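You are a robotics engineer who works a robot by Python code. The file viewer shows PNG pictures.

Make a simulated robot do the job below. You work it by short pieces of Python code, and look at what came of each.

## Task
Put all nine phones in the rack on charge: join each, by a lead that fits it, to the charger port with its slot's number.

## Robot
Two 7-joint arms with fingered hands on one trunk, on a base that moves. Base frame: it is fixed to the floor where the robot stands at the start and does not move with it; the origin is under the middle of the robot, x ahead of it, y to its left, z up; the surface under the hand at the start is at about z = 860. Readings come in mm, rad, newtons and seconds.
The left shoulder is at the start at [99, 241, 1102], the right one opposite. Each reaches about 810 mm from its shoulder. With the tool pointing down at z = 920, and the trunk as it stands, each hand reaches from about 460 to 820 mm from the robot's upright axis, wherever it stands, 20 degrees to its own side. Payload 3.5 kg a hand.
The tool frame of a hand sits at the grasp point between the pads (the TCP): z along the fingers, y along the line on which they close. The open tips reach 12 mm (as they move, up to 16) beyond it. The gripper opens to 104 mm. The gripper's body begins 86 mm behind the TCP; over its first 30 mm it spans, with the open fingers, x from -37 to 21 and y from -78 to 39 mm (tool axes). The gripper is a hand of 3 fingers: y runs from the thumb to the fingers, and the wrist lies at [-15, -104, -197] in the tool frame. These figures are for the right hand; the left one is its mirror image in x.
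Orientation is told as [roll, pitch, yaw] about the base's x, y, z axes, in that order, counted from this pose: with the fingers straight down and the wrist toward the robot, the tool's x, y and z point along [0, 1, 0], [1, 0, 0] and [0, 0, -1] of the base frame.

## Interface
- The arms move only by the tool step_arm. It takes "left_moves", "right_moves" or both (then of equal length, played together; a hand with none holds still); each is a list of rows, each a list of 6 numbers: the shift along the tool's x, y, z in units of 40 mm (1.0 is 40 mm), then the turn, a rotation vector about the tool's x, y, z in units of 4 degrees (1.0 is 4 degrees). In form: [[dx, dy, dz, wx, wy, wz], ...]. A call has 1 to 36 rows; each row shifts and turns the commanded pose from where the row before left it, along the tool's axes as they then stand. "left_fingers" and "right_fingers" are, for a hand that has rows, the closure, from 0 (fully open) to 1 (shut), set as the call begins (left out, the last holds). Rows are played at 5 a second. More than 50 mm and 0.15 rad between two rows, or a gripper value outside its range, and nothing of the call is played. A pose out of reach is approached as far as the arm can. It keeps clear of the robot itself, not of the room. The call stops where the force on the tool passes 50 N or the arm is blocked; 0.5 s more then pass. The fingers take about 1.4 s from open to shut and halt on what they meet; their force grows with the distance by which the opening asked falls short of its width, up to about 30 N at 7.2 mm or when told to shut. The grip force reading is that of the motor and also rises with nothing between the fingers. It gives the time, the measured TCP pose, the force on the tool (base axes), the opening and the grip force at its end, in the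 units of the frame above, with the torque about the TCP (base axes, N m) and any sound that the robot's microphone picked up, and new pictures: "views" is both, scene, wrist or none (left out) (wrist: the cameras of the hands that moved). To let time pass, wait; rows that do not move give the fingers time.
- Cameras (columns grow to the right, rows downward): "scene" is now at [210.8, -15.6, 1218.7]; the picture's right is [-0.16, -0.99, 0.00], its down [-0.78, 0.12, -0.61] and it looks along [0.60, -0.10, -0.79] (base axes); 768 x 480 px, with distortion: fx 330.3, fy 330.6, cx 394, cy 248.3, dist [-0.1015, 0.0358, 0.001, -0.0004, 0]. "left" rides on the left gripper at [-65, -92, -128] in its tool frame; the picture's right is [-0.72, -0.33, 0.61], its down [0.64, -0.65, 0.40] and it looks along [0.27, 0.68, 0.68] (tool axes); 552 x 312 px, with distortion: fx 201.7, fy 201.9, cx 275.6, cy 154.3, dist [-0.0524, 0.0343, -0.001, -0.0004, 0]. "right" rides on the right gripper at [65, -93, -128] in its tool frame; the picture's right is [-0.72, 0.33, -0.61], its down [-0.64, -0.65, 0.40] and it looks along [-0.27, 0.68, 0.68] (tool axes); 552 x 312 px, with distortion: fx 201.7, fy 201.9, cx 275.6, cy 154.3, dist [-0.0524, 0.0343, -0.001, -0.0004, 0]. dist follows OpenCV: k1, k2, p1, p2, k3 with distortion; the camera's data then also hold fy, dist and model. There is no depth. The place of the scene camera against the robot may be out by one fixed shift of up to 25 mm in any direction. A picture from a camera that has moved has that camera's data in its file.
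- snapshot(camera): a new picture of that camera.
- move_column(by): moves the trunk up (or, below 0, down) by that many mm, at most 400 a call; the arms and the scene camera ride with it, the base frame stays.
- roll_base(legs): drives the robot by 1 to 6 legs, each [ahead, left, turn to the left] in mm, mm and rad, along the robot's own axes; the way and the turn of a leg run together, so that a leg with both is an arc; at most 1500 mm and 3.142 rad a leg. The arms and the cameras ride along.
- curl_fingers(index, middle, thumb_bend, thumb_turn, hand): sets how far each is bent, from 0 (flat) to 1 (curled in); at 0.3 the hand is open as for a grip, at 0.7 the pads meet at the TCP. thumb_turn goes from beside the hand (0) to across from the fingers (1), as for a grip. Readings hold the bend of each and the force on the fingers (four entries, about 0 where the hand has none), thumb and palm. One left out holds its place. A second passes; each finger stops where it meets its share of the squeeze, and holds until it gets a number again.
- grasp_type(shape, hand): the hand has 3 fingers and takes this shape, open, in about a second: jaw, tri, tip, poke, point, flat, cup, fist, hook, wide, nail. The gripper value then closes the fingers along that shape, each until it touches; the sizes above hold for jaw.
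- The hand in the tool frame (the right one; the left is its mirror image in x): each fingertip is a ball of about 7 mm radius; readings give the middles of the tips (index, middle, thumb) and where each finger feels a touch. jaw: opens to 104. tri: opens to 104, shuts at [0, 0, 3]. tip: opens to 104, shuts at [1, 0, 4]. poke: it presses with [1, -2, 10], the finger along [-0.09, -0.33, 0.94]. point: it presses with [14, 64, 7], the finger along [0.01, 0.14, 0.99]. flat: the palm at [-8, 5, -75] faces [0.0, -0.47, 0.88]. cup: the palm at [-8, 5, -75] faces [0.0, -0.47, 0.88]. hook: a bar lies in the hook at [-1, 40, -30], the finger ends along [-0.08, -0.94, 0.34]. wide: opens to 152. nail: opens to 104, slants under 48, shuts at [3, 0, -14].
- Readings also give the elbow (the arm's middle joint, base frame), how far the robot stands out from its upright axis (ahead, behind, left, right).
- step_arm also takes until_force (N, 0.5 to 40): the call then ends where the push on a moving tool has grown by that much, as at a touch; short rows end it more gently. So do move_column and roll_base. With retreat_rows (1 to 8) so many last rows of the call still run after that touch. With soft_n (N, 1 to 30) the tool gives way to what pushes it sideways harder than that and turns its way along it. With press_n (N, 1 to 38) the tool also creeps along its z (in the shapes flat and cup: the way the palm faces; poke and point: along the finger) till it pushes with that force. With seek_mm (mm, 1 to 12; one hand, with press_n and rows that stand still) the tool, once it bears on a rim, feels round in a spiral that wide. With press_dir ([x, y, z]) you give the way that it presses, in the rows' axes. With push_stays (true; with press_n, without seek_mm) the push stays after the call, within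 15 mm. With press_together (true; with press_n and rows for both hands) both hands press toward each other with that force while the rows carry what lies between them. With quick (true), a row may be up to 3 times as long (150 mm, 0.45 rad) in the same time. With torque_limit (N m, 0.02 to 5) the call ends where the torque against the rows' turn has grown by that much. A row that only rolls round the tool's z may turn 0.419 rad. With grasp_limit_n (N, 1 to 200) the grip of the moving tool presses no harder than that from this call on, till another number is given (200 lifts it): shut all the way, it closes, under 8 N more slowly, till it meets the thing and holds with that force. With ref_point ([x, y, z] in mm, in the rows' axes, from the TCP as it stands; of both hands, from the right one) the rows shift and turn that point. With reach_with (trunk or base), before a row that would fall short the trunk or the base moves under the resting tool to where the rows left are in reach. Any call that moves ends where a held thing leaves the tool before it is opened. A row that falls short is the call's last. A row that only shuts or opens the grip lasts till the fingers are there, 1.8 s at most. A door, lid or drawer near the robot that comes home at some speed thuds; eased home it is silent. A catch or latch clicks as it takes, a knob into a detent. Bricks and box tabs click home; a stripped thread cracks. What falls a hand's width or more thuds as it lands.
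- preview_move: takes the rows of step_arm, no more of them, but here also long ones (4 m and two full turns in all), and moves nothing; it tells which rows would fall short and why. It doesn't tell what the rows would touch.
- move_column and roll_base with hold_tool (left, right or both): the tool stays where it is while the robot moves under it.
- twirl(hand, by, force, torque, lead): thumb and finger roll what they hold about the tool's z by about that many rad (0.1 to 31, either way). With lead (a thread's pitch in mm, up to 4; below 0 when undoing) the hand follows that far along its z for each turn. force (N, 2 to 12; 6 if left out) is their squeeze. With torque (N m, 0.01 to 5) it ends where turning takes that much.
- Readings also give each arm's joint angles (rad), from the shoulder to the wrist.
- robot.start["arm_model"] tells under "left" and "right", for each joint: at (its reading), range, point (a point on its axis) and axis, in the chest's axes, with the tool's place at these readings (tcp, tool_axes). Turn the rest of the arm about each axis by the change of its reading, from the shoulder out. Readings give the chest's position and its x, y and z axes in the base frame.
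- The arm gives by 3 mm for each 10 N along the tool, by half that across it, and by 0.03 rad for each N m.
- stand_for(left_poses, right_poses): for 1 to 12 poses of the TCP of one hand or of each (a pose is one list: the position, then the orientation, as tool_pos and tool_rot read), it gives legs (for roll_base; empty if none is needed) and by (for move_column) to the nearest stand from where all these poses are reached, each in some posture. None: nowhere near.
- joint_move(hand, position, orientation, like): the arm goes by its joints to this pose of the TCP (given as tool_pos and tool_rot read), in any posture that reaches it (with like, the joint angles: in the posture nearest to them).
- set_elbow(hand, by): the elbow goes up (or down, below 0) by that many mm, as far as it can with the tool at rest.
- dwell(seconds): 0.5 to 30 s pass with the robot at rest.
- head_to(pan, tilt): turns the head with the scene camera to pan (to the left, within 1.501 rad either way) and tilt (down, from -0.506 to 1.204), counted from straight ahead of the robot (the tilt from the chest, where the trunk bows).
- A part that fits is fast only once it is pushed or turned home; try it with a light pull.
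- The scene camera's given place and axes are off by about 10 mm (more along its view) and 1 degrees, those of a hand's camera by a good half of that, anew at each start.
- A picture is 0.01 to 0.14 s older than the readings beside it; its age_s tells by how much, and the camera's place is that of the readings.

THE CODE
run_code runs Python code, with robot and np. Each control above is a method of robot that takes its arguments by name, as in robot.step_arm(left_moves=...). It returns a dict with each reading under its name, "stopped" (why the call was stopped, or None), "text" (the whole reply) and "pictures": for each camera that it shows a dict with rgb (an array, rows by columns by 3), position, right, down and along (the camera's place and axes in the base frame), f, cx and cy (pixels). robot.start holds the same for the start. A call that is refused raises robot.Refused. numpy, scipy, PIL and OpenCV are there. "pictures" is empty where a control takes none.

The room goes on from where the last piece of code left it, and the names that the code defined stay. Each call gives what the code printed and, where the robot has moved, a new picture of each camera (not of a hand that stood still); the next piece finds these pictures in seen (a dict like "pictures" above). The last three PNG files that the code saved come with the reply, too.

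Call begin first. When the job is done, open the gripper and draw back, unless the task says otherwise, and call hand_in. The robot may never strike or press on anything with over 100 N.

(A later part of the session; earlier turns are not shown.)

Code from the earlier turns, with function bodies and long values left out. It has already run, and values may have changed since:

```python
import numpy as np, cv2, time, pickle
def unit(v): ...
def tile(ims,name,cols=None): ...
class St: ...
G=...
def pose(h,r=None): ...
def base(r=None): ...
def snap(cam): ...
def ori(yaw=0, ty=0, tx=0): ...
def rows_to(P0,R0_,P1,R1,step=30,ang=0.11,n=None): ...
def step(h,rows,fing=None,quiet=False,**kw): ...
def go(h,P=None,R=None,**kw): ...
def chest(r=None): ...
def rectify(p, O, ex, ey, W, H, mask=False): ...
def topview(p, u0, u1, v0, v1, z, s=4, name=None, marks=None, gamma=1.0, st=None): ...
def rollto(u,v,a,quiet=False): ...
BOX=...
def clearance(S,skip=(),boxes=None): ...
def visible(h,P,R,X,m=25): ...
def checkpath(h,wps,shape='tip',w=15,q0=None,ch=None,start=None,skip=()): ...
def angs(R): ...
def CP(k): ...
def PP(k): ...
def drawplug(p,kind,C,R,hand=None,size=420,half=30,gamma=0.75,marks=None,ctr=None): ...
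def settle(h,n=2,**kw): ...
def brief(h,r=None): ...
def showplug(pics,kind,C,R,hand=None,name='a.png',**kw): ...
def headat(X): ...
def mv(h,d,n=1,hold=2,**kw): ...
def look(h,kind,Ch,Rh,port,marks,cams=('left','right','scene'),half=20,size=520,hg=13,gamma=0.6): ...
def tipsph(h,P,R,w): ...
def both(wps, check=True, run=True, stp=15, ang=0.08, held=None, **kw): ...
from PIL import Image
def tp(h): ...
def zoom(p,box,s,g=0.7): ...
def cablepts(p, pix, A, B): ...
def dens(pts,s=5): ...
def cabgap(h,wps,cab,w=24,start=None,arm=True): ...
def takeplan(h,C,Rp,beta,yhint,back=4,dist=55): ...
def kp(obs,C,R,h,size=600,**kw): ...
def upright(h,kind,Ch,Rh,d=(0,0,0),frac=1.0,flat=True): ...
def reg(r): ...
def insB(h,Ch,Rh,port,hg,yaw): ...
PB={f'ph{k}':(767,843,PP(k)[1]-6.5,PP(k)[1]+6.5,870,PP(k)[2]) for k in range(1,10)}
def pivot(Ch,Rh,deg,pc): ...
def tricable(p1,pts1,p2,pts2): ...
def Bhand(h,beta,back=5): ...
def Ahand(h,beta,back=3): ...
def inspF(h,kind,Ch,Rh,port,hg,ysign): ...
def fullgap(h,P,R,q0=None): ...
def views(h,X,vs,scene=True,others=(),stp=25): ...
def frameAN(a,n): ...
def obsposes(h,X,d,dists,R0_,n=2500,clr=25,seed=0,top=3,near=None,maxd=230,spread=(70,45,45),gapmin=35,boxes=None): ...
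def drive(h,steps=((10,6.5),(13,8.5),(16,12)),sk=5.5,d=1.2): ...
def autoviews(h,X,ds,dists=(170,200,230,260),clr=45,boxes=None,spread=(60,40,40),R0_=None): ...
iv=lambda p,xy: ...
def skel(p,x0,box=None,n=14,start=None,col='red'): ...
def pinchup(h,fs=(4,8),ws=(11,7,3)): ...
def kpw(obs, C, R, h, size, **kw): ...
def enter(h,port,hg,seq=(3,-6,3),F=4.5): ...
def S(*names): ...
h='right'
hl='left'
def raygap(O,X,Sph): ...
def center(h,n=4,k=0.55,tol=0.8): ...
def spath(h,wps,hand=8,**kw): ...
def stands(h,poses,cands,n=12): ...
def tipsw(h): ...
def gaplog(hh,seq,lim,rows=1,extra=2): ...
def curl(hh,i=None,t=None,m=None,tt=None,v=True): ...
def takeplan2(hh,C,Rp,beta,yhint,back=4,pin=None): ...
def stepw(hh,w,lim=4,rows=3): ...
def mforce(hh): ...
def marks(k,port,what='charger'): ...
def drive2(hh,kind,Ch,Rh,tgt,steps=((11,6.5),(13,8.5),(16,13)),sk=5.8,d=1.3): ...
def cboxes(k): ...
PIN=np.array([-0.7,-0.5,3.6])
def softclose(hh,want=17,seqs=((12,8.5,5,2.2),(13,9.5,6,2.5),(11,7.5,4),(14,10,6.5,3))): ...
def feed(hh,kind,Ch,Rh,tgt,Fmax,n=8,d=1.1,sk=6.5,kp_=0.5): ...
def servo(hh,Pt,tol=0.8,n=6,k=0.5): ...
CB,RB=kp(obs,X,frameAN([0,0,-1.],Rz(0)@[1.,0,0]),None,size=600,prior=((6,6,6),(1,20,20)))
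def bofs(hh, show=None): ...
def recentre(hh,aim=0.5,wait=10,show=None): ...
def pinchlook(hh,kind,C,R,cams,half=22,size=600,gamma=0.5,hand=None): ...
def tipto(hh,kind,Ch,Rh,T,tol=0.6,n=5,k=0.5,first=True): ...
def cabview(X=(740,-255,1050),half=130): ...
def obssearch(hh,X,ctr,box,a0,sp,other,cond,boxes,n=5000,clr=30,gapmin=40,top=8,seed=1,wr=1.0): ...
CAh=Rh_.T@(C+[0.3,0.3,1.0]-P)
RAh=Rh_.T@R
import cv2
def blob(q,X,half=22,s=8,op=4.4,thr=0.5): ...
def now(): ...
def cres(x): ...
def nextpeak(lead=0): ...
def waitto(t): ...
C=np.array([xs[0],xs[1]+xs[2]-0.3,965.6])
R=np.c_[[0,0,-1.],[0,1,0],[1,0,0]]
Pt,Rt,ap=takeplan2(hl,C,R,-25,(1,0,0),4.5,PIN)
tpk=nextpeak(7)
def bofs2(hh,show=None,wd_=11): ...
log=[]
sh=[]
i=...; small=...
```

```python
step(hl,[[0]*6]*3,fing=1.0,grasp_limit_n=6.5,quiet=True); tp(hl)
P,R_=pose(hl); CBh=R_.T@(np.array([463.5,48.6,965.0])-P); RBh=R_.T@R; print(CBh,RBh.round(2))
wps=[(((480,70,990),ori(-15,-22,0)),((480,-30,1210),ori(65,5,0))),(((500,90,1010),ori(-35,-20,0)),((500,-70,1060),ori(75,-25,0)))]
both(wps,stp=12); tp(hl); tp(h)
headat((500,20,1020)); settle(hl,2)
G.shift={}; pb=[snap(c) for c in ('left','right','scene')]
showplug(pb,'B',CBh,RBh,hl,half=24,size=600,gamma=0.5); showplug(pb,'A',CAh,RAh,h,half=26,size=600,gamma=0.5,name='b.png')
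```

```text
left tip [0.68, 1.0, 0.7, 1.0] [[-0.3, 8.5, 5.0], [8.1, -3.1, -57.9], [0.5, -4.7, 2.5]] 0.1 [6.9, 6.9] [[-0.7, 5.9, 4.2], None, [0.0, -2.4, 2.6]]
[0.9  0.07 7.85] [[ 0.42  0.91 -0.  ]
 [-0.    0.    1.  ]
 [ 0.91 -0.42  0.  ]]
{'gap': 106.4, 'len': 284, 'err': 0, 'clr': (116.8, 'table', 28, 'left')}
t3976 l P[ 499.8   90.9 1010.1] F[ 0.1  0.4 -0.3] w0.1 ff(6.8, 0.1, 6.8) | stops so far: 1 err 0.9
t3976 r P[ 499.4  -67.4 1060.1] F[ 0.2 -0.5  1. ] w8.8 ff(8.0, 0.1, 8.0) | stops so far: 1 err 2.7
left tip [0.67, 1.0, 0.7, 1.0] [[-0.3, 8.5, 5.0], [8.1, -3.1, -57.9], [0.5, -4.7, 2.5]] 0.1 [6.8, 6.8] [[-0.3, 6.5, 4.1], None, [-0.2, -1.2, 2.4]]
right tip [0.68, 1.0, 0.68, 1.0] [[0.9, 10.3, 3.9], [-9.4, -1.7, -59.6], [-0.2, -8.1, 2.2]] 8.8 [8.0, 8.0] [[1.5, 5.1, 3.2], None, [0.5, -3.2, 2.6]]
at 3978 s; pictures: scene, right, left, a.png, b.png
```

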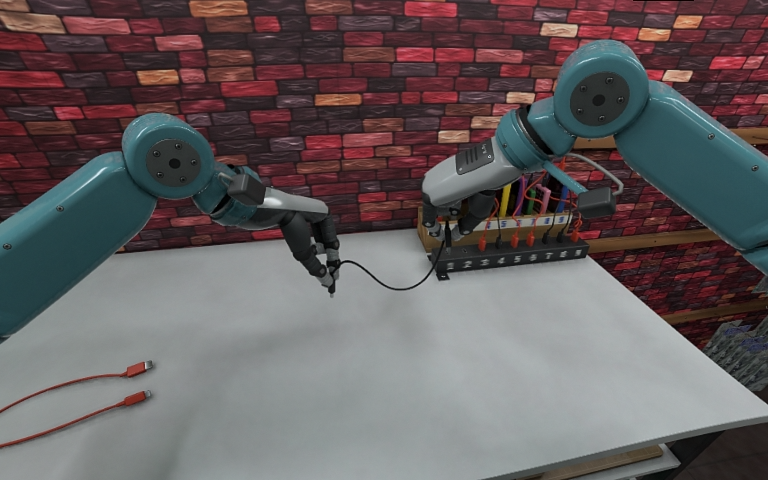

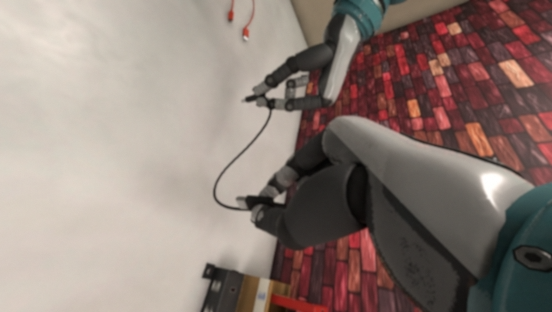

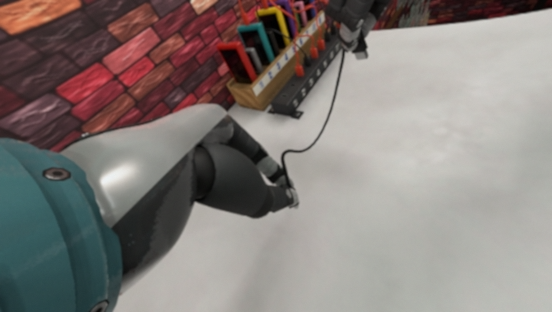

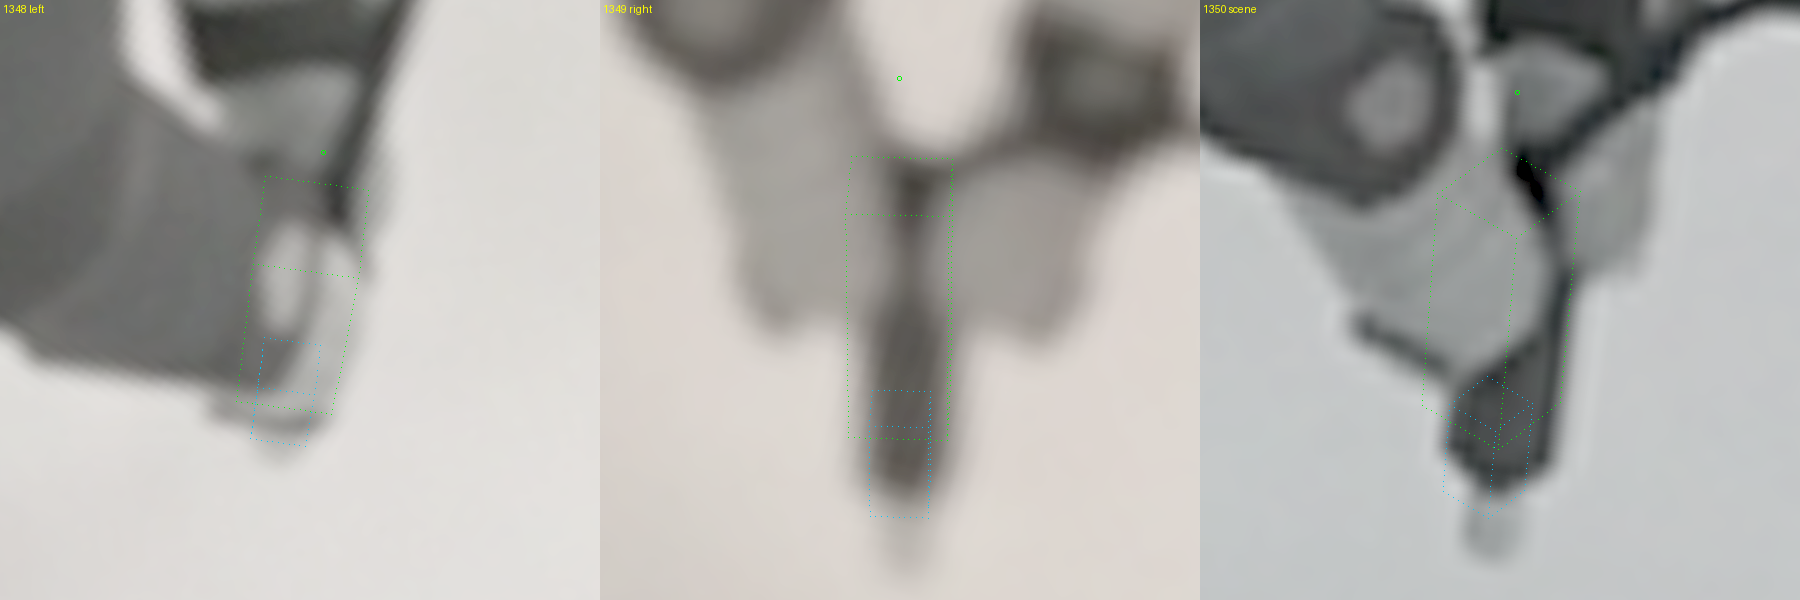

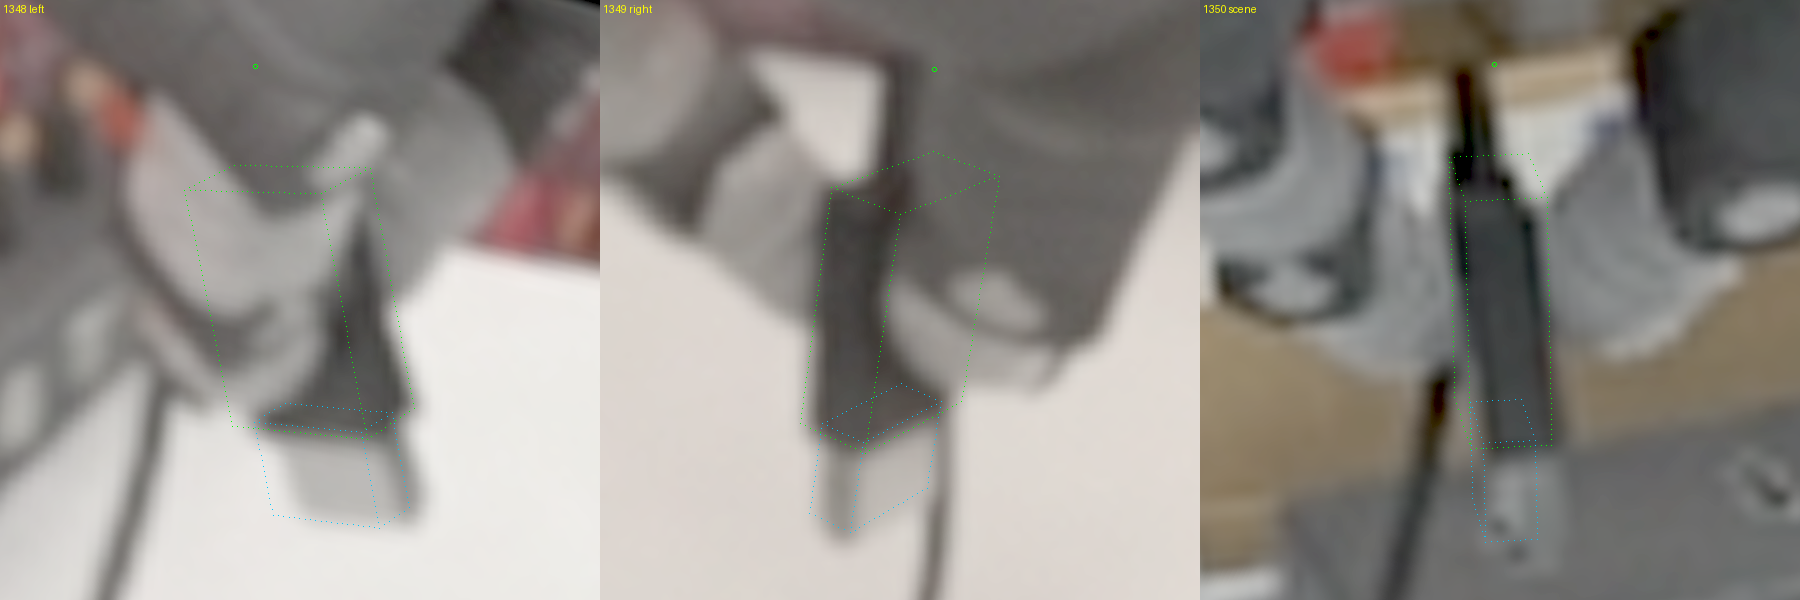

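```python
obs=[(pb[0],(300,515),(20,6,2.25)),(pb[0],(400,528),(20,-6,2.25)),(pb[0],(258,425),(11,7.5,3.5)),(pb[0],(413,410),(11,-7.5,-3.5)),
(pb[1],(840,543),(20,-6,0)),(pb[1],(935,490),(20,6,-2.25)),(pb[1],(815,440),(11,-7.5,3.5)),(pb[1],(868,455),(11,-7.5,-3.5)),(pb[1],(830,190),(-11,-7.5,3.5)),
(pb[2],(1526,455),(11,-7.5,0)),(pb[2],(1535,560),(20,-6,0)),(pb[2],(1463,70),(-21,0,0))]
CAh,RAh=kpw(obs,CAh,RAh,h,600,prior=((4,3,2),(6,15,15)))
showplug(pb,'A',CAh,RAh,h,half=26,size=600,gamma=0.5,name='b.png')
showplug(pb,'B',CBh,RBh,hl,half=24,size=600,gamma=0.5)
obs=[(pb[0],(277,448),(20,0,0)),(pb[1],(905,560),(20,0,0)),(pb[2],(1490,542),(20,0,0)),(pb[1],(905,478),(11,0,0)),(pb[2],(1498,460),(11,0,0)),(pb[1],(915,165),(-19,0,0)),(pb[2],(1530,160),(-19,0,0))]
CBh,RBh=kp(obs,CBh,RBh,hl,prior=((6,3,3),(4,15,15)))
showplug(pb,'B',CBh,RBh,hl,half=24,size=600,gamma=0.5)
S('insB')
```

```text
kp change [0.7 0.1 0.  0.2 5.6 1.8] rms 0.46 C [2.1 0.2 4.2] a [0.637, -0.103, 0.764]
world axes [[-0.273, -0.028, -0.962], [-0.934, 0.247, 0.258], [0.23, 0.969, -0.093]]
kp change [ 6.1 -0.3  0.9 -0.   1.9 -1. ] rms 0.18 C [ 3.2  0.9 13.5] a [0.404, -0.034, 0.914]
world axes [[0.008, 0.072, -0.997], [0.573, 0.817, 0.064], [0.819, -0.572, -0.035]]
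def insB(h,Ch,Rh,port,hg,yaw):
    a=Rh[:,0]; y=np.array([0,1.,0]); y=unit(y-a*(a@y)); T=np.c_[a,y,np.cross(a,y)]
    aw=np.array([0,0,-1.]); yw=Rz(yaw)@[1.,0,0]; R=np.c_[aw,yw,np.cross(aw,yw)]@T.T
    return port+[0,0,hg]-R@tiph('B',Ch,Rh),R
at 3978 s; pictures: b.png, a.png
```

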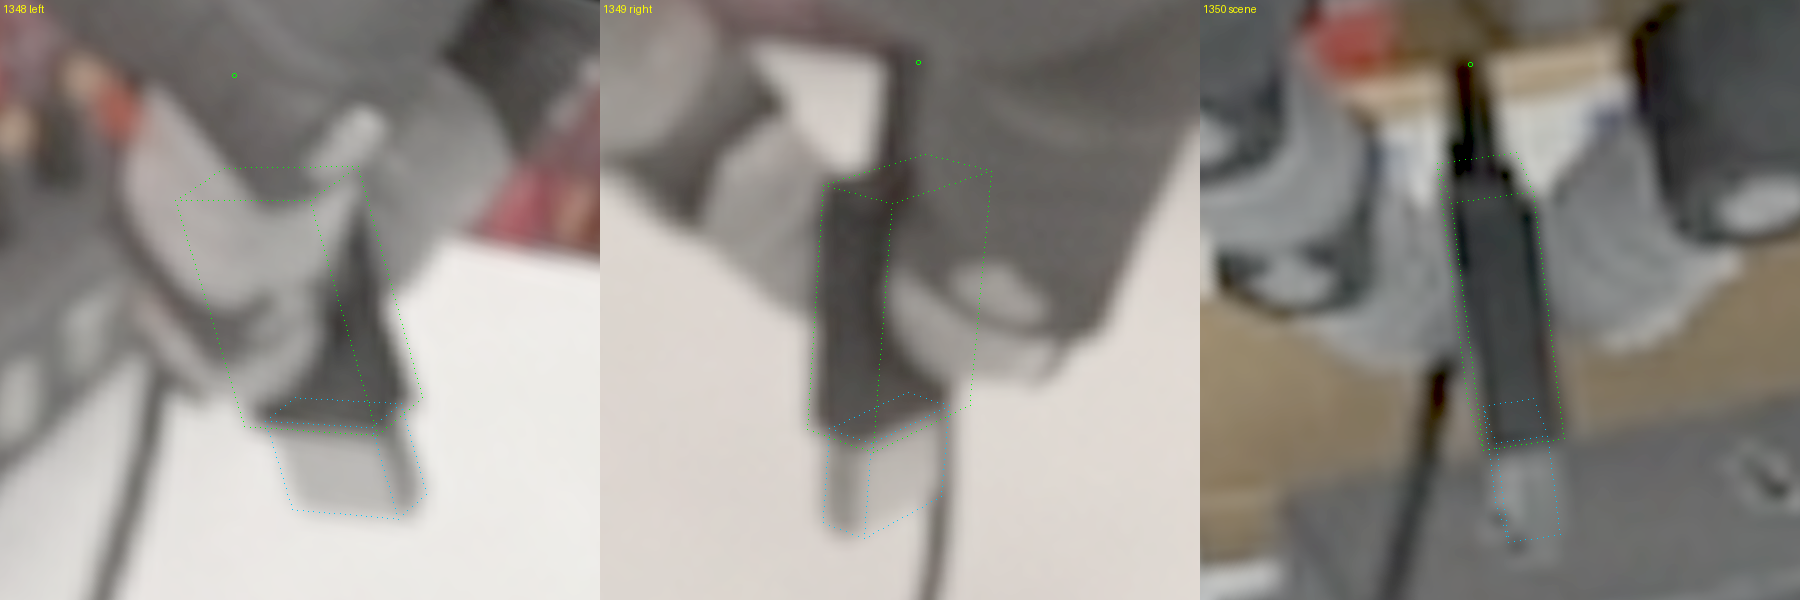

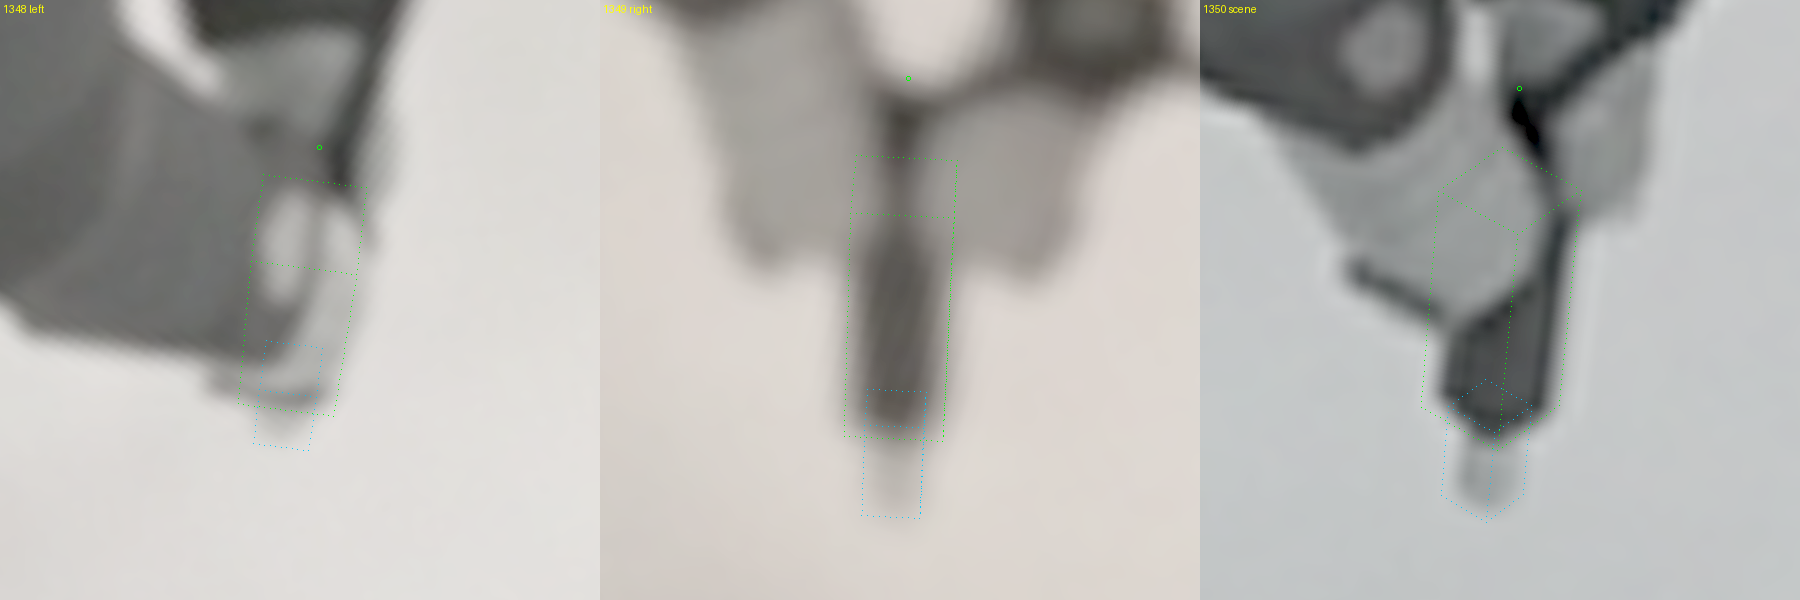

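```python
port=PP(2)+[0,0,-0.7]
pB=[insB(hl,CBh,RBh,port,hg,-8) for hg in (60,10,-9)]; pA=[inspF(h,'A',CAh,RAh,CP(2),hg,1) for hg in (30,-9)]
print(pB[1][0],angs(pB[1][1]),pA[1][0],angs(pA[1][1]))
cands=[(33,-247,0,-100),(33,-247,0,-50),(33,-247,0,0),(33,-220,0,-50),(33,-220,0.1,-50)]
o=stands(hl,pB,cands,n=5); print(); o=stands(h,pA,cands,n=5); print()
o=stands(h,[(np.array([782,-232,1142.]),ori(33,-36,-61))],cands,n=5)
print(PB if isinstance(PB,dict) else PB)
```

```text
[ 803.78 -179.3  1032.41] [ -8.85 -23.83  -2.11] [ 698.98 -183.21  912.  ] [ 85.19 -39.57  -7.65]
(33, -247, 0, -100) (-100.0, array([ 2.31,  0.06, -1.32,  0.36,  1.66, -1.27,  0.35]))
(33, -247, 0, -50) (-100.0, array([ 2.24, -0.02, -2.  ,  0.2 , -0.77,  1.13, -2.95]))
(33, -247, 0, 0) (-100.0, array([ 2.03, -0.09, -1.17,  0.08,  1.57, -1.13,  0.09]))
(33, -220, 0, -50) (-100.0, array([ 2.19,  0.07, -1.55,  0.46,  1.84, -1.11,  0.4 ]))
(33, -220, 0.1, -50) (-100.0, array([ 2.33, -0.25,  0.14,  0.08,  0.32, -1.03,  0.14]))

(33, -247, 0, -100) (0.72, array([ 2.15,  0.31, -1.55,  1.52,  1.41, -0.74, -0.41]))
(33, -247, 0, -50) (0.69, array([ 1.87,  0.29, -1.43,  1.45,  1.27, -0.77, -0.51]))
(33, -247, 0, 0) (0.66, array([ 1.84,  0.26, -1.64,  1.35,  1.34, -0.56, -0.53]))
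(33, -220, 0, -50) (0.77, array([ 1.86,  0.36, -1.41,  1.51,  1.29, -0.77, -0.54]))
(33, -220, 0.1, -50) (0.85, array([ 1.66,  0.49, -1.13,  1.65,  1.13, -0.97, -0.55]))

(33, -247, 0, -100) (0.74, array([ 1.92,  0.34, -1.04,  1.46,  0.63, -0.59,  0.1 ]))
(33, -247, 0, -50) (0.81, array([ 1.99,  0.41, -1.43,  1.42,  0.32, -0.38,  0.65]))
(33, -247, 0, 0) (0.78, array([ 1.77,  0.38, -1.36,  1.36,  0.17, -0.32,  0.66]))
(33, -220, 0, -50) (0.76, array([ 1.67,  0.36, -0.92,  1.46,  0.65, -0.53, -0.09]))
(33, -220, 0.1, -50) (0.91, array([ 1.81,  0.62, -1.16,  1.6 ,  0.52, -0.48,  0.29]))
{'ph1': (767, 843, np.float64(-150.5), np.float64(-137.5), 870, np.float64(1024.0)), 'ph2': (767, 843, np.float64(-188.5), np.float64(-175.5), 870, np.float64(989.0)), 'ph3': (767, 843, np.float64(-226.5), np.float64(-213.5), 870, np.float64(1024.0)), 'ph4': (767, 843, np.float64(-264.5), np.float64(-251.5), 870, np.float64(989.0)), 'ph5': (767, 843, np.float64(-302.5), np.float64(-289.5), 870, np.float64(1024.0)), 'ph6': (767, 843, np.float64(-340.5), np.float64(-327.5), 870, np.float64(1024.0)), 'ph7': (767, 843, np.float64(-378.5), np.float64(-365.5), 870, np.float64(989.0)), 'ph8': (767, 843, np.float64(-416.5), np.float64(-403.5), 870, np.float64(989.0)), 'ph9': (767, 843, np.float64(-454.5), np.float64(-441.5), 870, np.float64(1024.0))}
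at 3978 s; pictures: none, as the robot has not moved
```

```python
cands=[(33,-247,-0.15,-50),(33,-220,-0.15,-50),(33,-200,-0.2,-50),(33,-247,-0.1,-100),(33,-280,-0.05,-100),(33,-200,-0.2,0),(33,-200,-0.15,-100)]
o=stands(hl,pB,cands,n=5); print(); o=stands(h,pA,cands,n=5); print()
o=stands(h,[(np.array([782,-232,1142.]),ori(33,-36,-61))],cands,n=5)
for yw in (-8,0,10,-20):
    P_,R_=insB(hl,CBh,RBh,port,-9,yw); S_=tipsph(hl,P_,R_,2); print(yw,clearance(S_,boxes={k:v for k,v in PB.items() if k!='ph2'}))
```

```text
(33, -247, -0.15, -50) (0.72, array([ 2.09,  0.4 , -1.18,  0.75,  1.44, -1.28,  0.5 ]))
(33, -220, -0.15, -50) (0.68, array([ 2.12,  0.34, -1.28,  0.72,  1.51, -1.23,  0.53]))
(33, -200, -0.2, -50) (0.6, array([ 1.97,  0.33, -0.83,  0.82,  1.1 , -1.41,  0.56]))
(33, -247, -0.1, -100) (0.5, array([ 2.15,  0.17, -0.62,  0.59,  0.97, -1.5 ,  0.39]))
(33, -280, -0.05, -100) (0.35, array([ 2.27,  0.16, -1.01,  0.39,  1.38, -1.38,  0.29]))
(33, -200, -0.2, 0) (0.75, array([ 1.87,  0.36, -0.99,  0.79,  1.21, -1.25,  0.55]))
(33, -200, -0.15, -100) (0.63, array([ 2.27,  0.28, -1.22,  0.67,  1.47, -1.34,  0.56]))

(33, -247, -0.15, -50) (0.42, array([ 1.88,  0.02, -1.44,  1.19,  1.41, -0.73, -0.7 ]))
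(33, -220, -0.15, -50) (0.5, array([ 1.89,  0.1 , -1.46,  1.26,  1.45, -0.71, -0.72]))
(33, -200, -0.2, -50) (0.47, array([ 2.02,  0.07, -1.65,  1.21,  1.72, -0.57, -0.83]))
(33, -247, -0.1, -100) (0.53, array([ 2.25,  0.13, -1.7 ,  1.36,  1.63, -0.59, -0.53]))
(33, -280, -0.05, -100) (0.52, array([ 2.27,  0.11, -1.73,  1.35,  1.57, -0.59, -0.43]))
(33, -200, -0.2, 0) (0.43, array([ 1.73,  0.03, -1.47,  1.1 ,  1.54, -0.64, -0.95]))
(33, -200, -0.15, -100) (0.59, array([ 2.18,  0.19, -1.61,  1.38,  1.64, -0.65, -0.65]))

(33, -247, -0.15, -50) (0.54, array([ 2.06,  0.13, -1.55,  1.17,  0.22, -0.23,  0.87]))
(33, -220, -0.15, -50) (0.6, array([ 1.95,  0.2 , -1.37,  1.21,  0.54, -0.25,  0.38]))
(33, -200, -0.2, -50) (0.57, array([ 2.06,  0.16, -1.54,  1.15,  0.32, -0.14,  0.76]))
(33, -247, -0.1, -100) (0.64, array([ 2.18,  0.24, -1.45,  1.3 ,  0.54, -0.36,  0.54]))
(33, -280, -0.05, -100) (0.62, array([ 2.07,  0.21, -1.27,  1.32,  0.54, -0.49,  0.36]))
(33, -200, -0.2, 0) (0.53, array([ 1.96,  0.13, -1.68,  1.07,  2.32,  0.13, -1.2 ]))
(33, -200, -0.15, -100) (0.68, array([ 2.19,  0.27, -1.46,  1.29,  0.68, -0.27,  0.42]))
-8 (10.6, 'ph1', 35)
0 (12.6, 'ph1', 40)
10 (12.4, 'ph1', 40)
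-20 (7.4, 'ph1', 35)
at 3978 s; pictures: none, as the robot has not moved
```

```python
rollto(-15,-215,-0.15); print(brief(hl),brief(h))
both([(((550,-120,1070),ori(-25,-22,0)),((545,-280,1090),ori(65,-28,0)))],stp=12)
rollto(33,-215,-0.15)
r=reg(robot.move_column(by=-50,hold_tool='both')); print(r['stopped'],chest()[0],base())
tp(hl); tp(h); headat((760,-200,1000))
```

```text
base [ -16.03 -216.47   -0.14] None
t3981 l P[ 549.1 -285.6 1009.6] F[ 0.8  0.  -1. ] w0.1 ff(6.6, 0.1, 6.8) | stops so far: 1 t3981 r P[ 525.6 -444.5 1059.5] F[0.  0.3 0. ] w7.7 ff(8.3, 0.1, 8.2) | stops so far: 1
{'gap': 109.4, 'len': 167, 'err': 0, 'clr': (156.5, 'table', 52, 'left')}
t3984 l P[ 551.6 -119.8 1071.1] F[0.  0.6 0.8] w0.1 ff(6.8, 0.1, 6.9) | stops so far: 1 err 1.9
t3984 r P[ 544.9 -279.2 1090.1] F[-0.1 -0.4 -0.3] w7.7 ff(8.2, 0.0, 8.2) | stops so far: 1 err 0.8
base [  36.31 -216.92   -0.15] None
None [ 131.54 -228.56 1066.8 ] [  36.6  -216.84   -0.15]
left tip [0.67, 1.0, 0.7, 1.0] [[-0.3, 8.5, 5.0], [8.1, -3.1, -57.9], [0.5, -4.7, 2.5]] 0.1 [6.7, 6.8] [[-1.1, 6.6, 4.7], None, [1.2, -2.4, 2.8]]
right tip [0.68, 1.0, 0.68, 1.0] [[0.9, 10.3, 3.9], [-9.4, -1.7, -59.6], [-0.2, -8.1, 2.2]] 7.7 [8.1, 8.3] [[1.1, 5.1, 3.3], None, [0.9, -2.9, 2.5]]
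at 3988 s; pictures: scene, right, left
```

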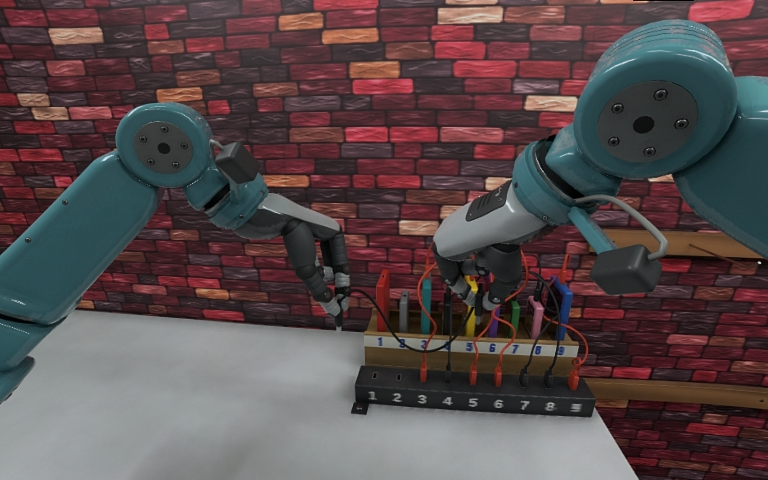

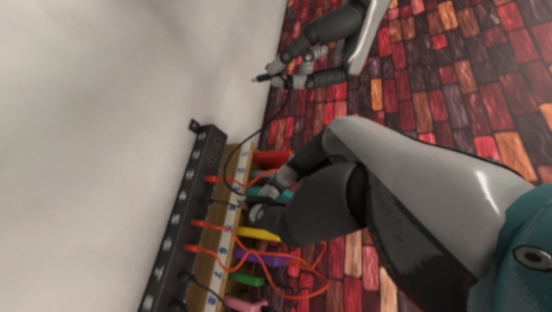

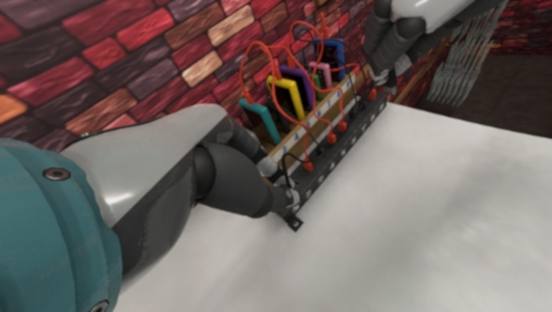

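```python
def los(d):
    if d[1]>-0.33: return False
    for vv in (31,44):
        t=vv/-d[1]; p=port+d*t
        if p[0]>760 and p[2]<1030: return False
    return d[2]>0.2
Bx=dict(BOX); Bx['cables']=(690,840,-490,-205,860,1135)
good=obssearch(h,port+[0,0,4],(660,-240,1080),(50,70,80),(50,-28,-25),(50,30,40),pB,los,Bx,n=9000,clr=20,gapmin=35,wr=0.4)
for g_ in good: print(round(np.linalg.norm(g_[0]-pB[2][0])),(g_[1]@RAh[:,0]).round(2))
```

```text
0 L 320 [ 646. -196. 1029.] [ 77. -22. -24.] [-0.87 -0.38  0.3 ] clr 25 gap 53 mg 0.58
1 L 323 [ 639. -200. 1040.] [ 86. -14. -17.] [-0.81 -0.41  0.41] clr 33 gap 40 mg 0.47
2 L 325 [ 635. -199. 1030.] [ 78. -17. -32.] [-0.86 -0.43  0.26] clr 36 gap 64 mg 0.61
3 L 331 [ 626. -207. 1001.] [ 79. -18. -23.] [-0.88 -0.41  0.22] clr 43 gap 82 mg 0.64
4 L 335 [ 628. -201. 1036.] [ 88. -20. -10.] [-0.84 -0.36  0.4 ] clr 42 gap 56 mg 0.50
5 L 339 [ 623. -210. 1022.] [ 81. -15. -15.] [-0.86 -0.38  0.35] clr 48 gap 64 mg 0.57
6 L 338 [ 633. -233. 1039.] [ 92. -13. -10.] [-0.76 -0.48  0.44] clr 39 gap 54 mg 0.49
7 L 343 [ 627. -219. 1020.] [ 82. -25. -15.] [-0.87 -0.41  0.29] clr 40 gap 78 mg 0.64
160 [-0.26  0.29 -0.92]
169 [-0.42  0.15 -0.89]
171 [-0.33  0.4  -0.86]
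180 [-0.32  0.28 -0.91]
179 [-0.34  0.04 -0.94]
184 [-0.39  0.16 -0.91]
181 [-0.45  0.01 -0.89]
182 [-0.24  0.14 -0.96]
at 3988 s; pictures: none, as the robot has not moved
```

```python
p0=insB(hl,CBh,RBh,port+[-12,6,0],52,-5); print(p0[0])
wps=[(((700,-140,1110),ori(-15,-23,0)),((580,-250,1090),ori(72,-25,-10))),(p0,((590,-205,1050),ori(80,-18,-20)))]
both(wps,stp=10); tp(hl)
ps=cabview((760,-190,1030),half=120)
```

```text
[ 791.64 -173.35 1074.41]
{'gap': 95.6, 'len': 206, 'err': 0, 'clr': (48.2, 'wall', 40, 'left')}
t3993 l P[ 791.8 -171.7 1073.4] F[-0.3 -0.1 -0.2] w0.1 ff(6.9, 0.0, 6.8) | stops so far: 1 err 2.0
t3993 r P[ 589.  -205.2 1049.6] F[ 0.6 -0.3 -0.3] w7.7 ff(8.1, 0.0, 8.1) | stops so far: 1 err 1.1
left tip [0.67, 1.0, 0.7, 1.0] [[-0.3, 8.5, 5.0], [8.1, -3.1, -57.9], [0.5, -4.7, 2.5]] 0.1 [6.9, 6.8] [[-0.7, 7.7, 4.2], None, [1.4, -2.4, 2.9]]
at 3993 s; pictures: scene, right, left, a.png
```

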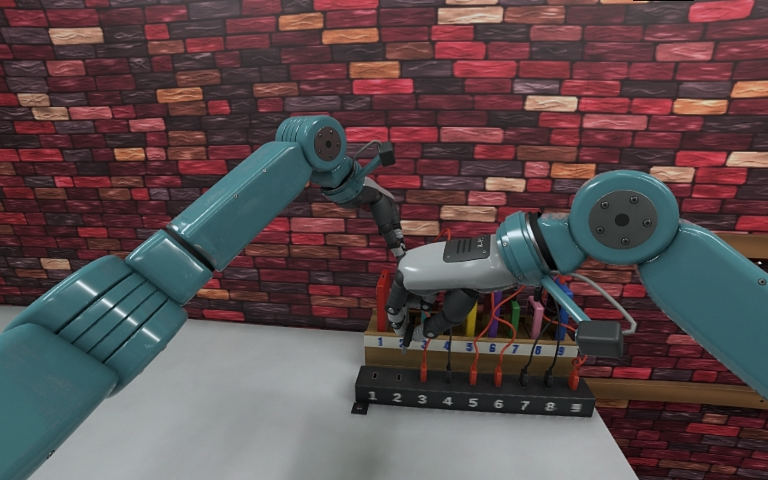

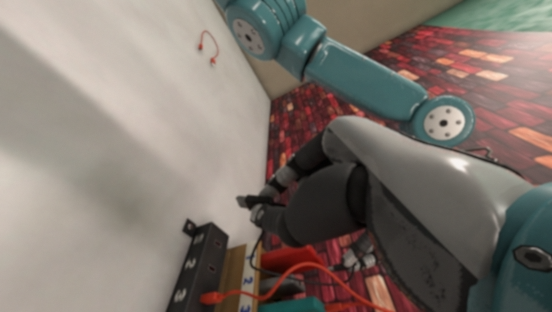

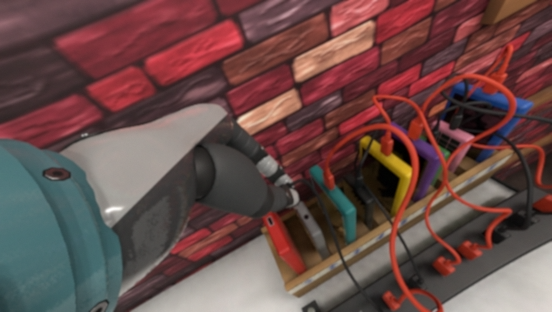

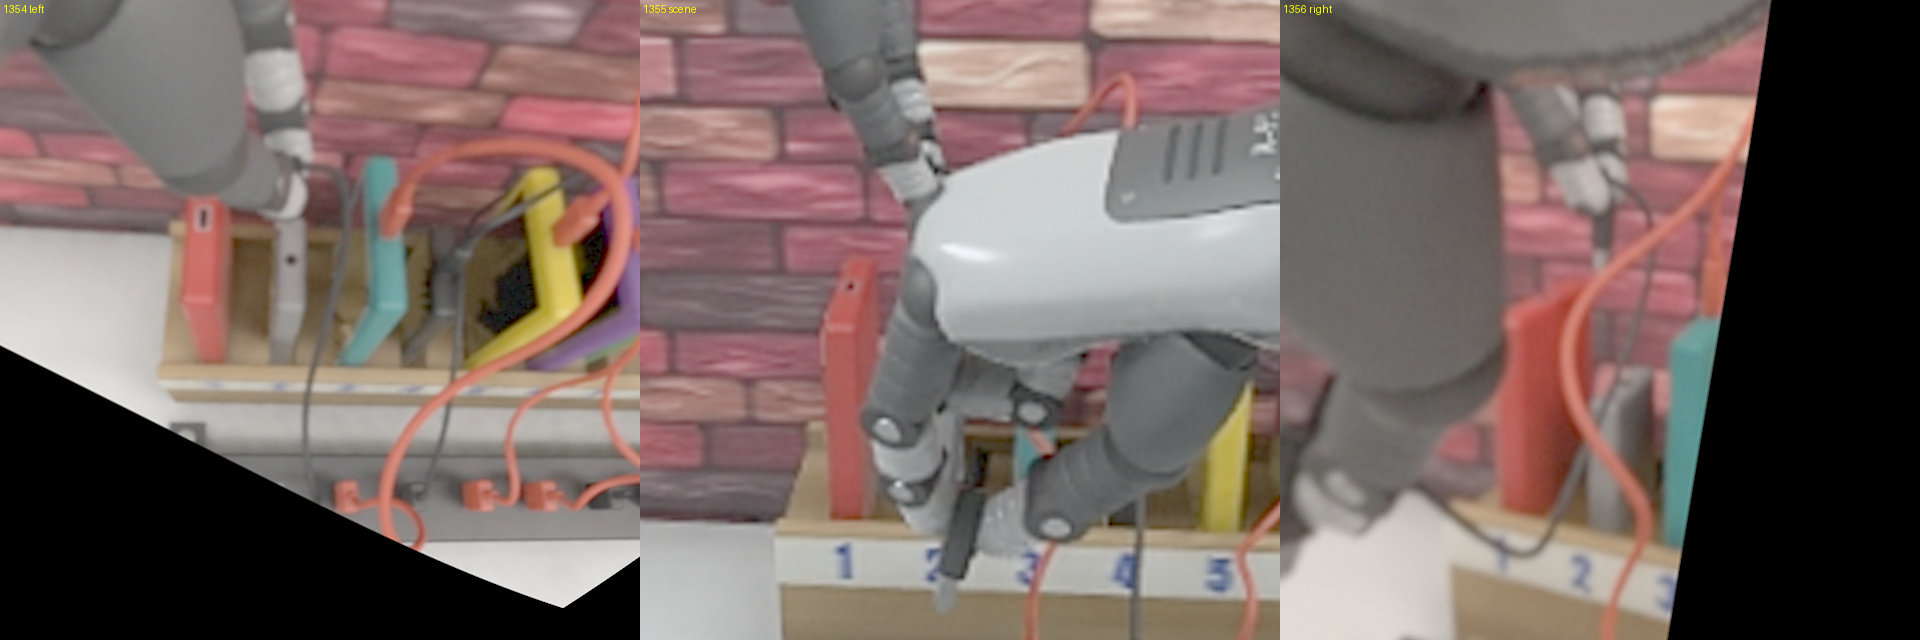

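```python
print(checkpath(h,[((600,-222,955),ori(75,-25,-15))]),visible(h,np.array([600,-222,955.]),ori(75,-25,-15),port))
go(h,(600,-222,955),ori(75,-25,-15),stp=10,until_force=2.5)
ps=[snap(c) for c in ('left','scene','right')]
tile([drawplug(q,None,port,RB,None,half=20,size=600,marks=[port,port+[10,0,0],port+[-10,0,0],port+[0,6.5,0],port+[0,-6.5,0]],gamma=0.6) for q in ps],'a.png')
tile([topview(q,760,850,-205,-160,port[2],s=8,marks=[port],gamma=0.6) for q in ps[:2]],'b.png')
```

```text
{'hand': (92.7, 'table', 36), 'arm': (110.9, 'table', 5), 'err': np.float64(0.0), 'jump': np.float64(0.09), 'q': array([ 1.56,  0.32, -1.07,  1.78,  1.17, -1.06, -0.32])} False
t3997 r P[ 601.2 -221.6  955.6] F[-0.1 -0.1  1.1] w7.7 ff(8.1, 0.0, 8.1) | stops so far: 1 err 1.4 mm 0.2 deg
at 3997 s; pictures: scene, right, a.png, b.png
```

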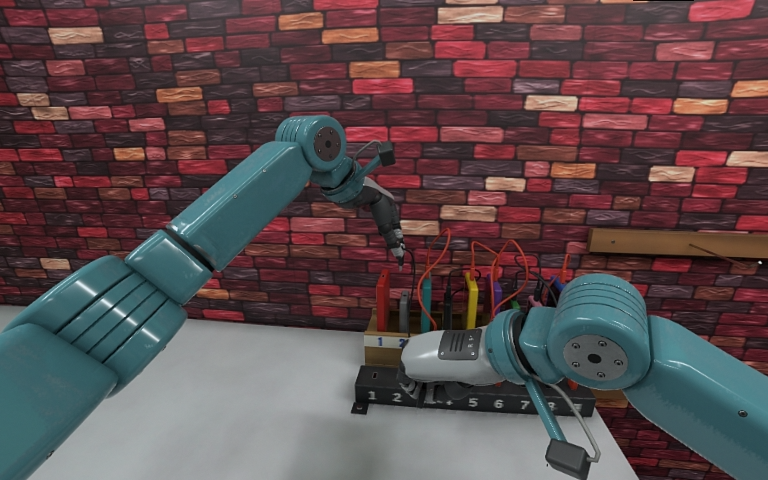

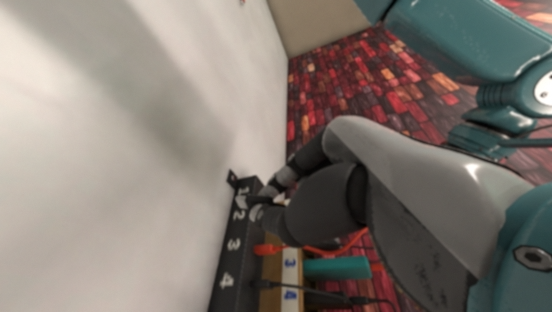

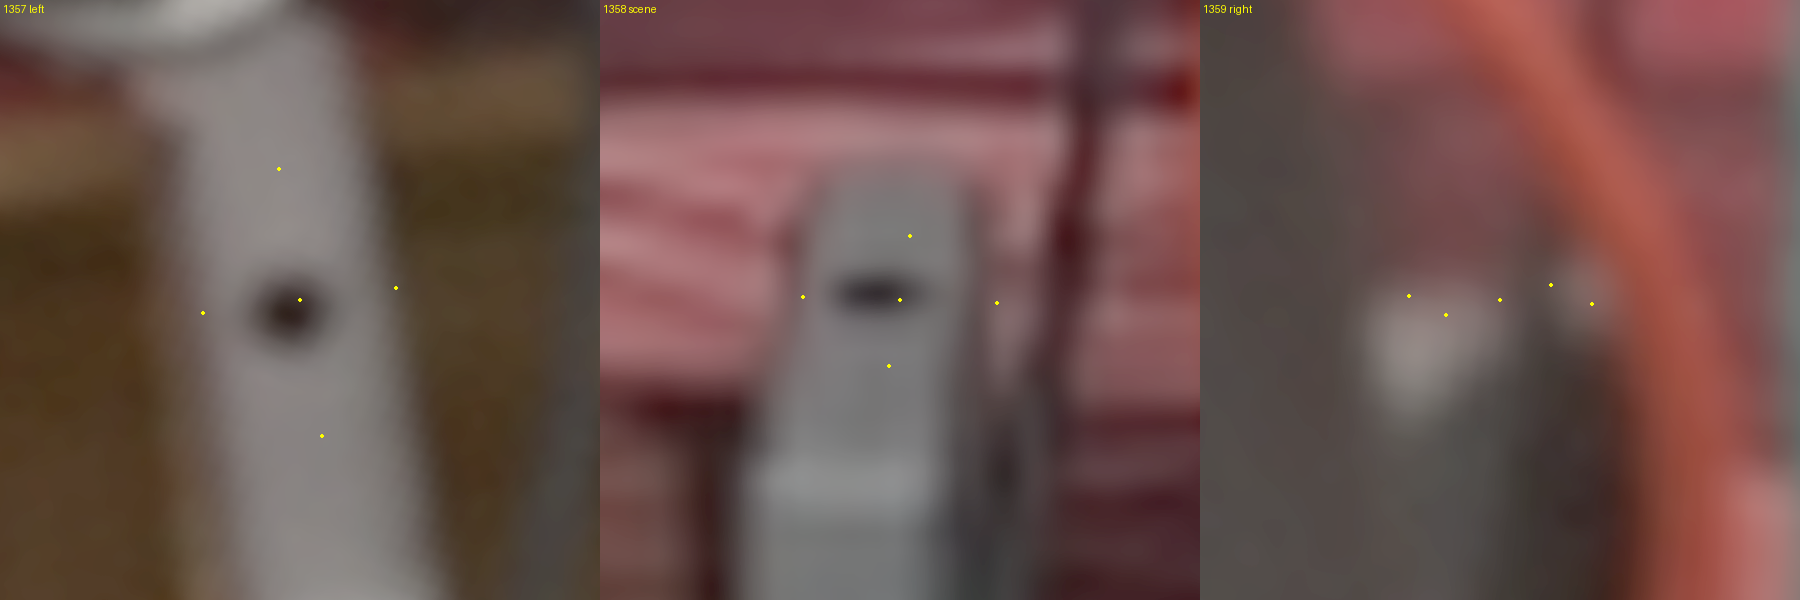

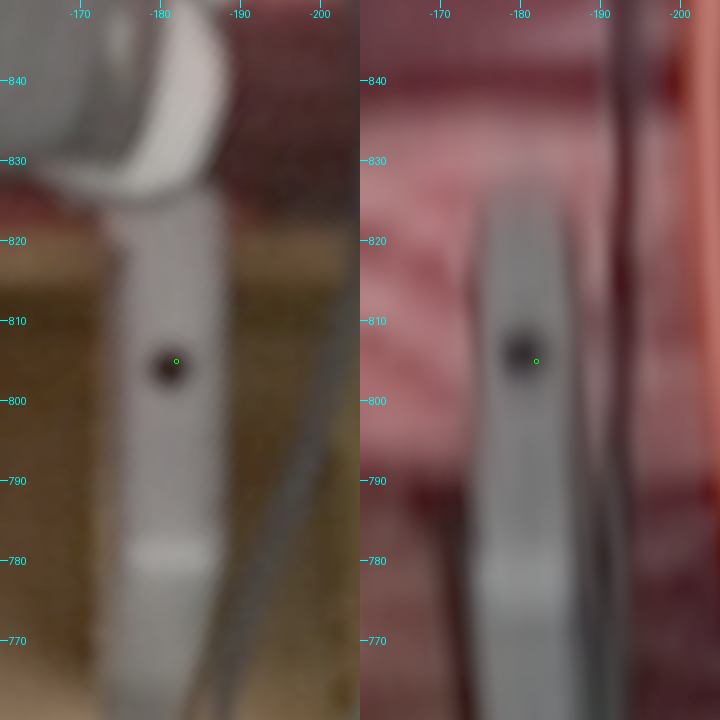

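```python
port=np.array([804.3,-181.0,988.6])
p1=insB(hl,CBh,RBh,port,22,-3); go(hl,*p1,stp=6,until_force=3); tipto(hl,'B',CBh,RBh,port+[0,0,7])
mk=[port,port+[0,6.5,0],port+[0,-6.5,0]]
ps=look(hl,'B',CBh,RBh,port,mk,cams=('left','scene','right'),half=20,size=600,hg=8,gamma=0.55); tp(hl)
```

```text
t3999 l P[ 802.9 -179.3 1047.1] F[-0.3 -0.1  0. ] w0.1 ff(6.8, 0.1, 6.8) | stops so far: 1 err 2.6 mm 0.1 deg
tip err [ 0.3  0.1 -0.1] [0.5 0.4 0.1]
ids [1360, 1361, 1362] tip-port [0.28 0.11 6.88]
left tip [0.67, 1.0, 0.7, 1.0] [[-0.3, 8.5, 5.0], [8.1, -3.1, -57.9], [0.5, -4.7, 2.5]] 0.1 [6.8, 6.8] [[-0.4, 7.5, 4.3], None, [1.1, -1.8, 3.7]]
at 4005 s; pictures: scene, left, a.png
```

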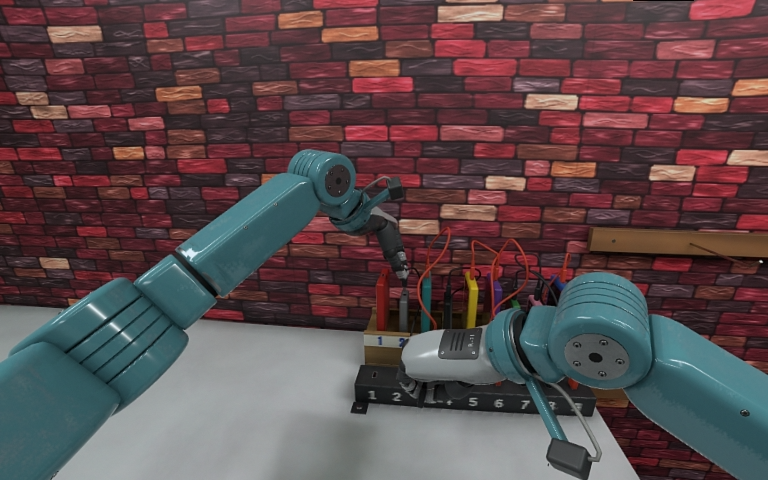

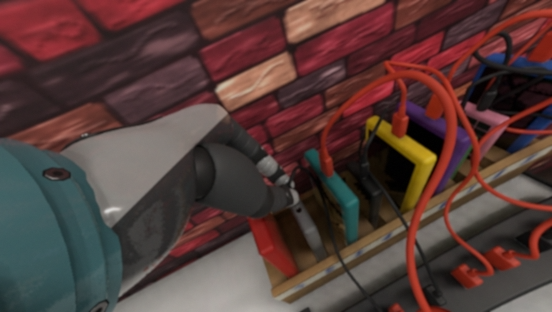

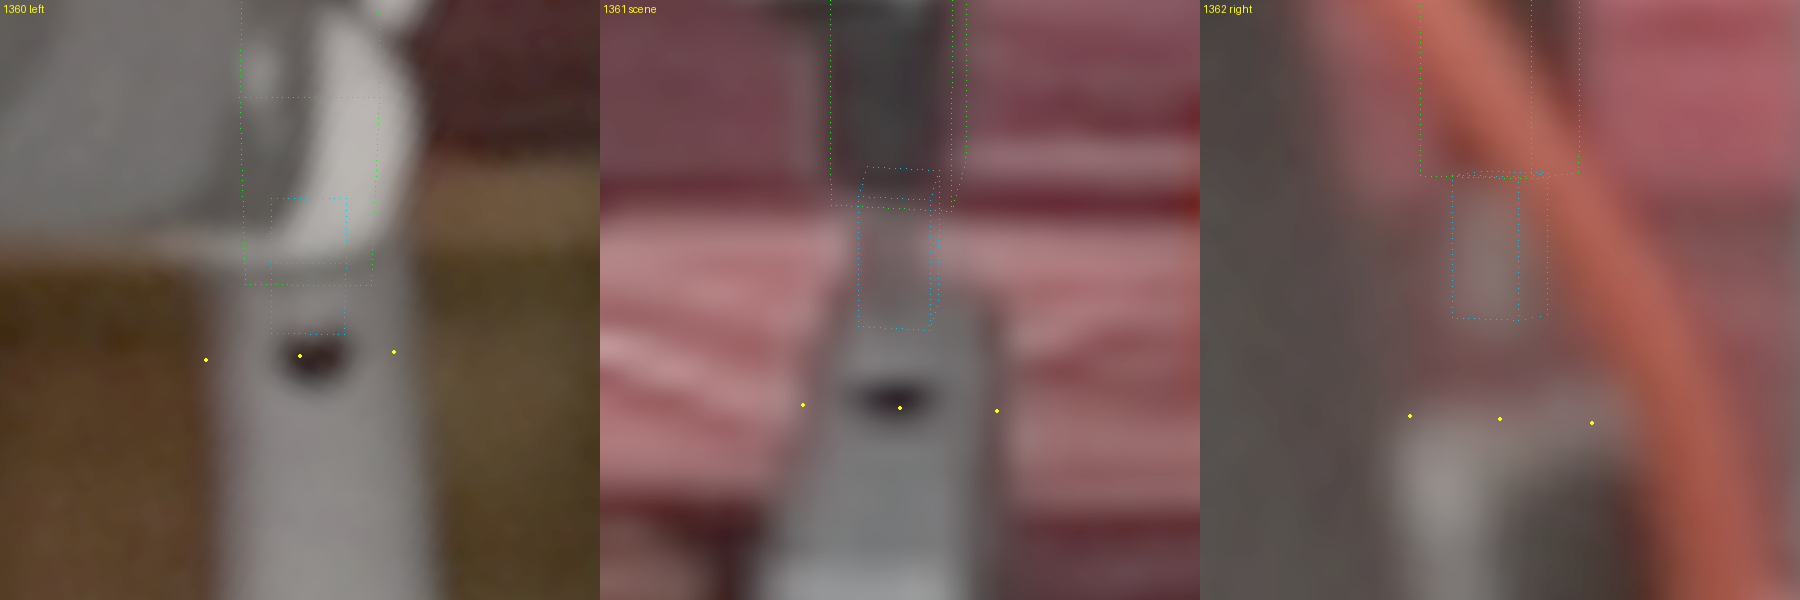

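```python
tgt=port+[0,-0.1,0]
tipto(hl,'B',CBh,RBh,tgt+[0,0,2.5],first=False,tol=0.6)
feed(hl,'B',CBh,RBh,tgt,3.0,n=9,d=1.0)
ps=look(hl,'B',CBh,RBh,port,mk,cams=('left','scene','right'),half=20,size=600,hg=8,gamma=0.55); tp(hl)
```

```text
tip err [-0.4  0.3  1.1] [0.1 0.  0.2]
(-0.4,0.4,3.7) F(0.2,-0.1,0.0) sk-0.8 | (0.5,-0.8,2.3) F(-0.3,-0.1,-0.2) sk-0.8 | (-0.5,-0.2,1.2) F(0.1,0.3,-0.1) sk-0.8 | (-0.5,-0.2,1.2) F(-0.1,0.4,-0.2) sk-0.8 | (0.3,-0.6,0.6) F(-0.0,0.4,0.5) sk-0.8 | (0.5,0.8,-0.4) F(-0.2,-0.1,1.2) sk-0.8 | (-0.0,-1.2,-1.5) F(-0.1,-0.1,3.0) sk-0.8 | (0.1,-0.9,-2.0) F(0.1,-0.0,3.5) sk-0.8 grip [7.3, 7.5] 
ids [1363, 1364, 1365] tip-port [ 0.1  -1.   -2.01]
left tip [0.67, 1.0, 0.7, 1.0] [[-0.3, 8.5, 5.0], [8.1, -3.1, -57.9], [0.5, -4.7, 2.5]] 0.1 [7.3, 7.5] [[-1.6, 6.6, 4.2], None, [0.9, -2.0, 3.4]]
at 4013 s; pictures: scene, left, a.png
```

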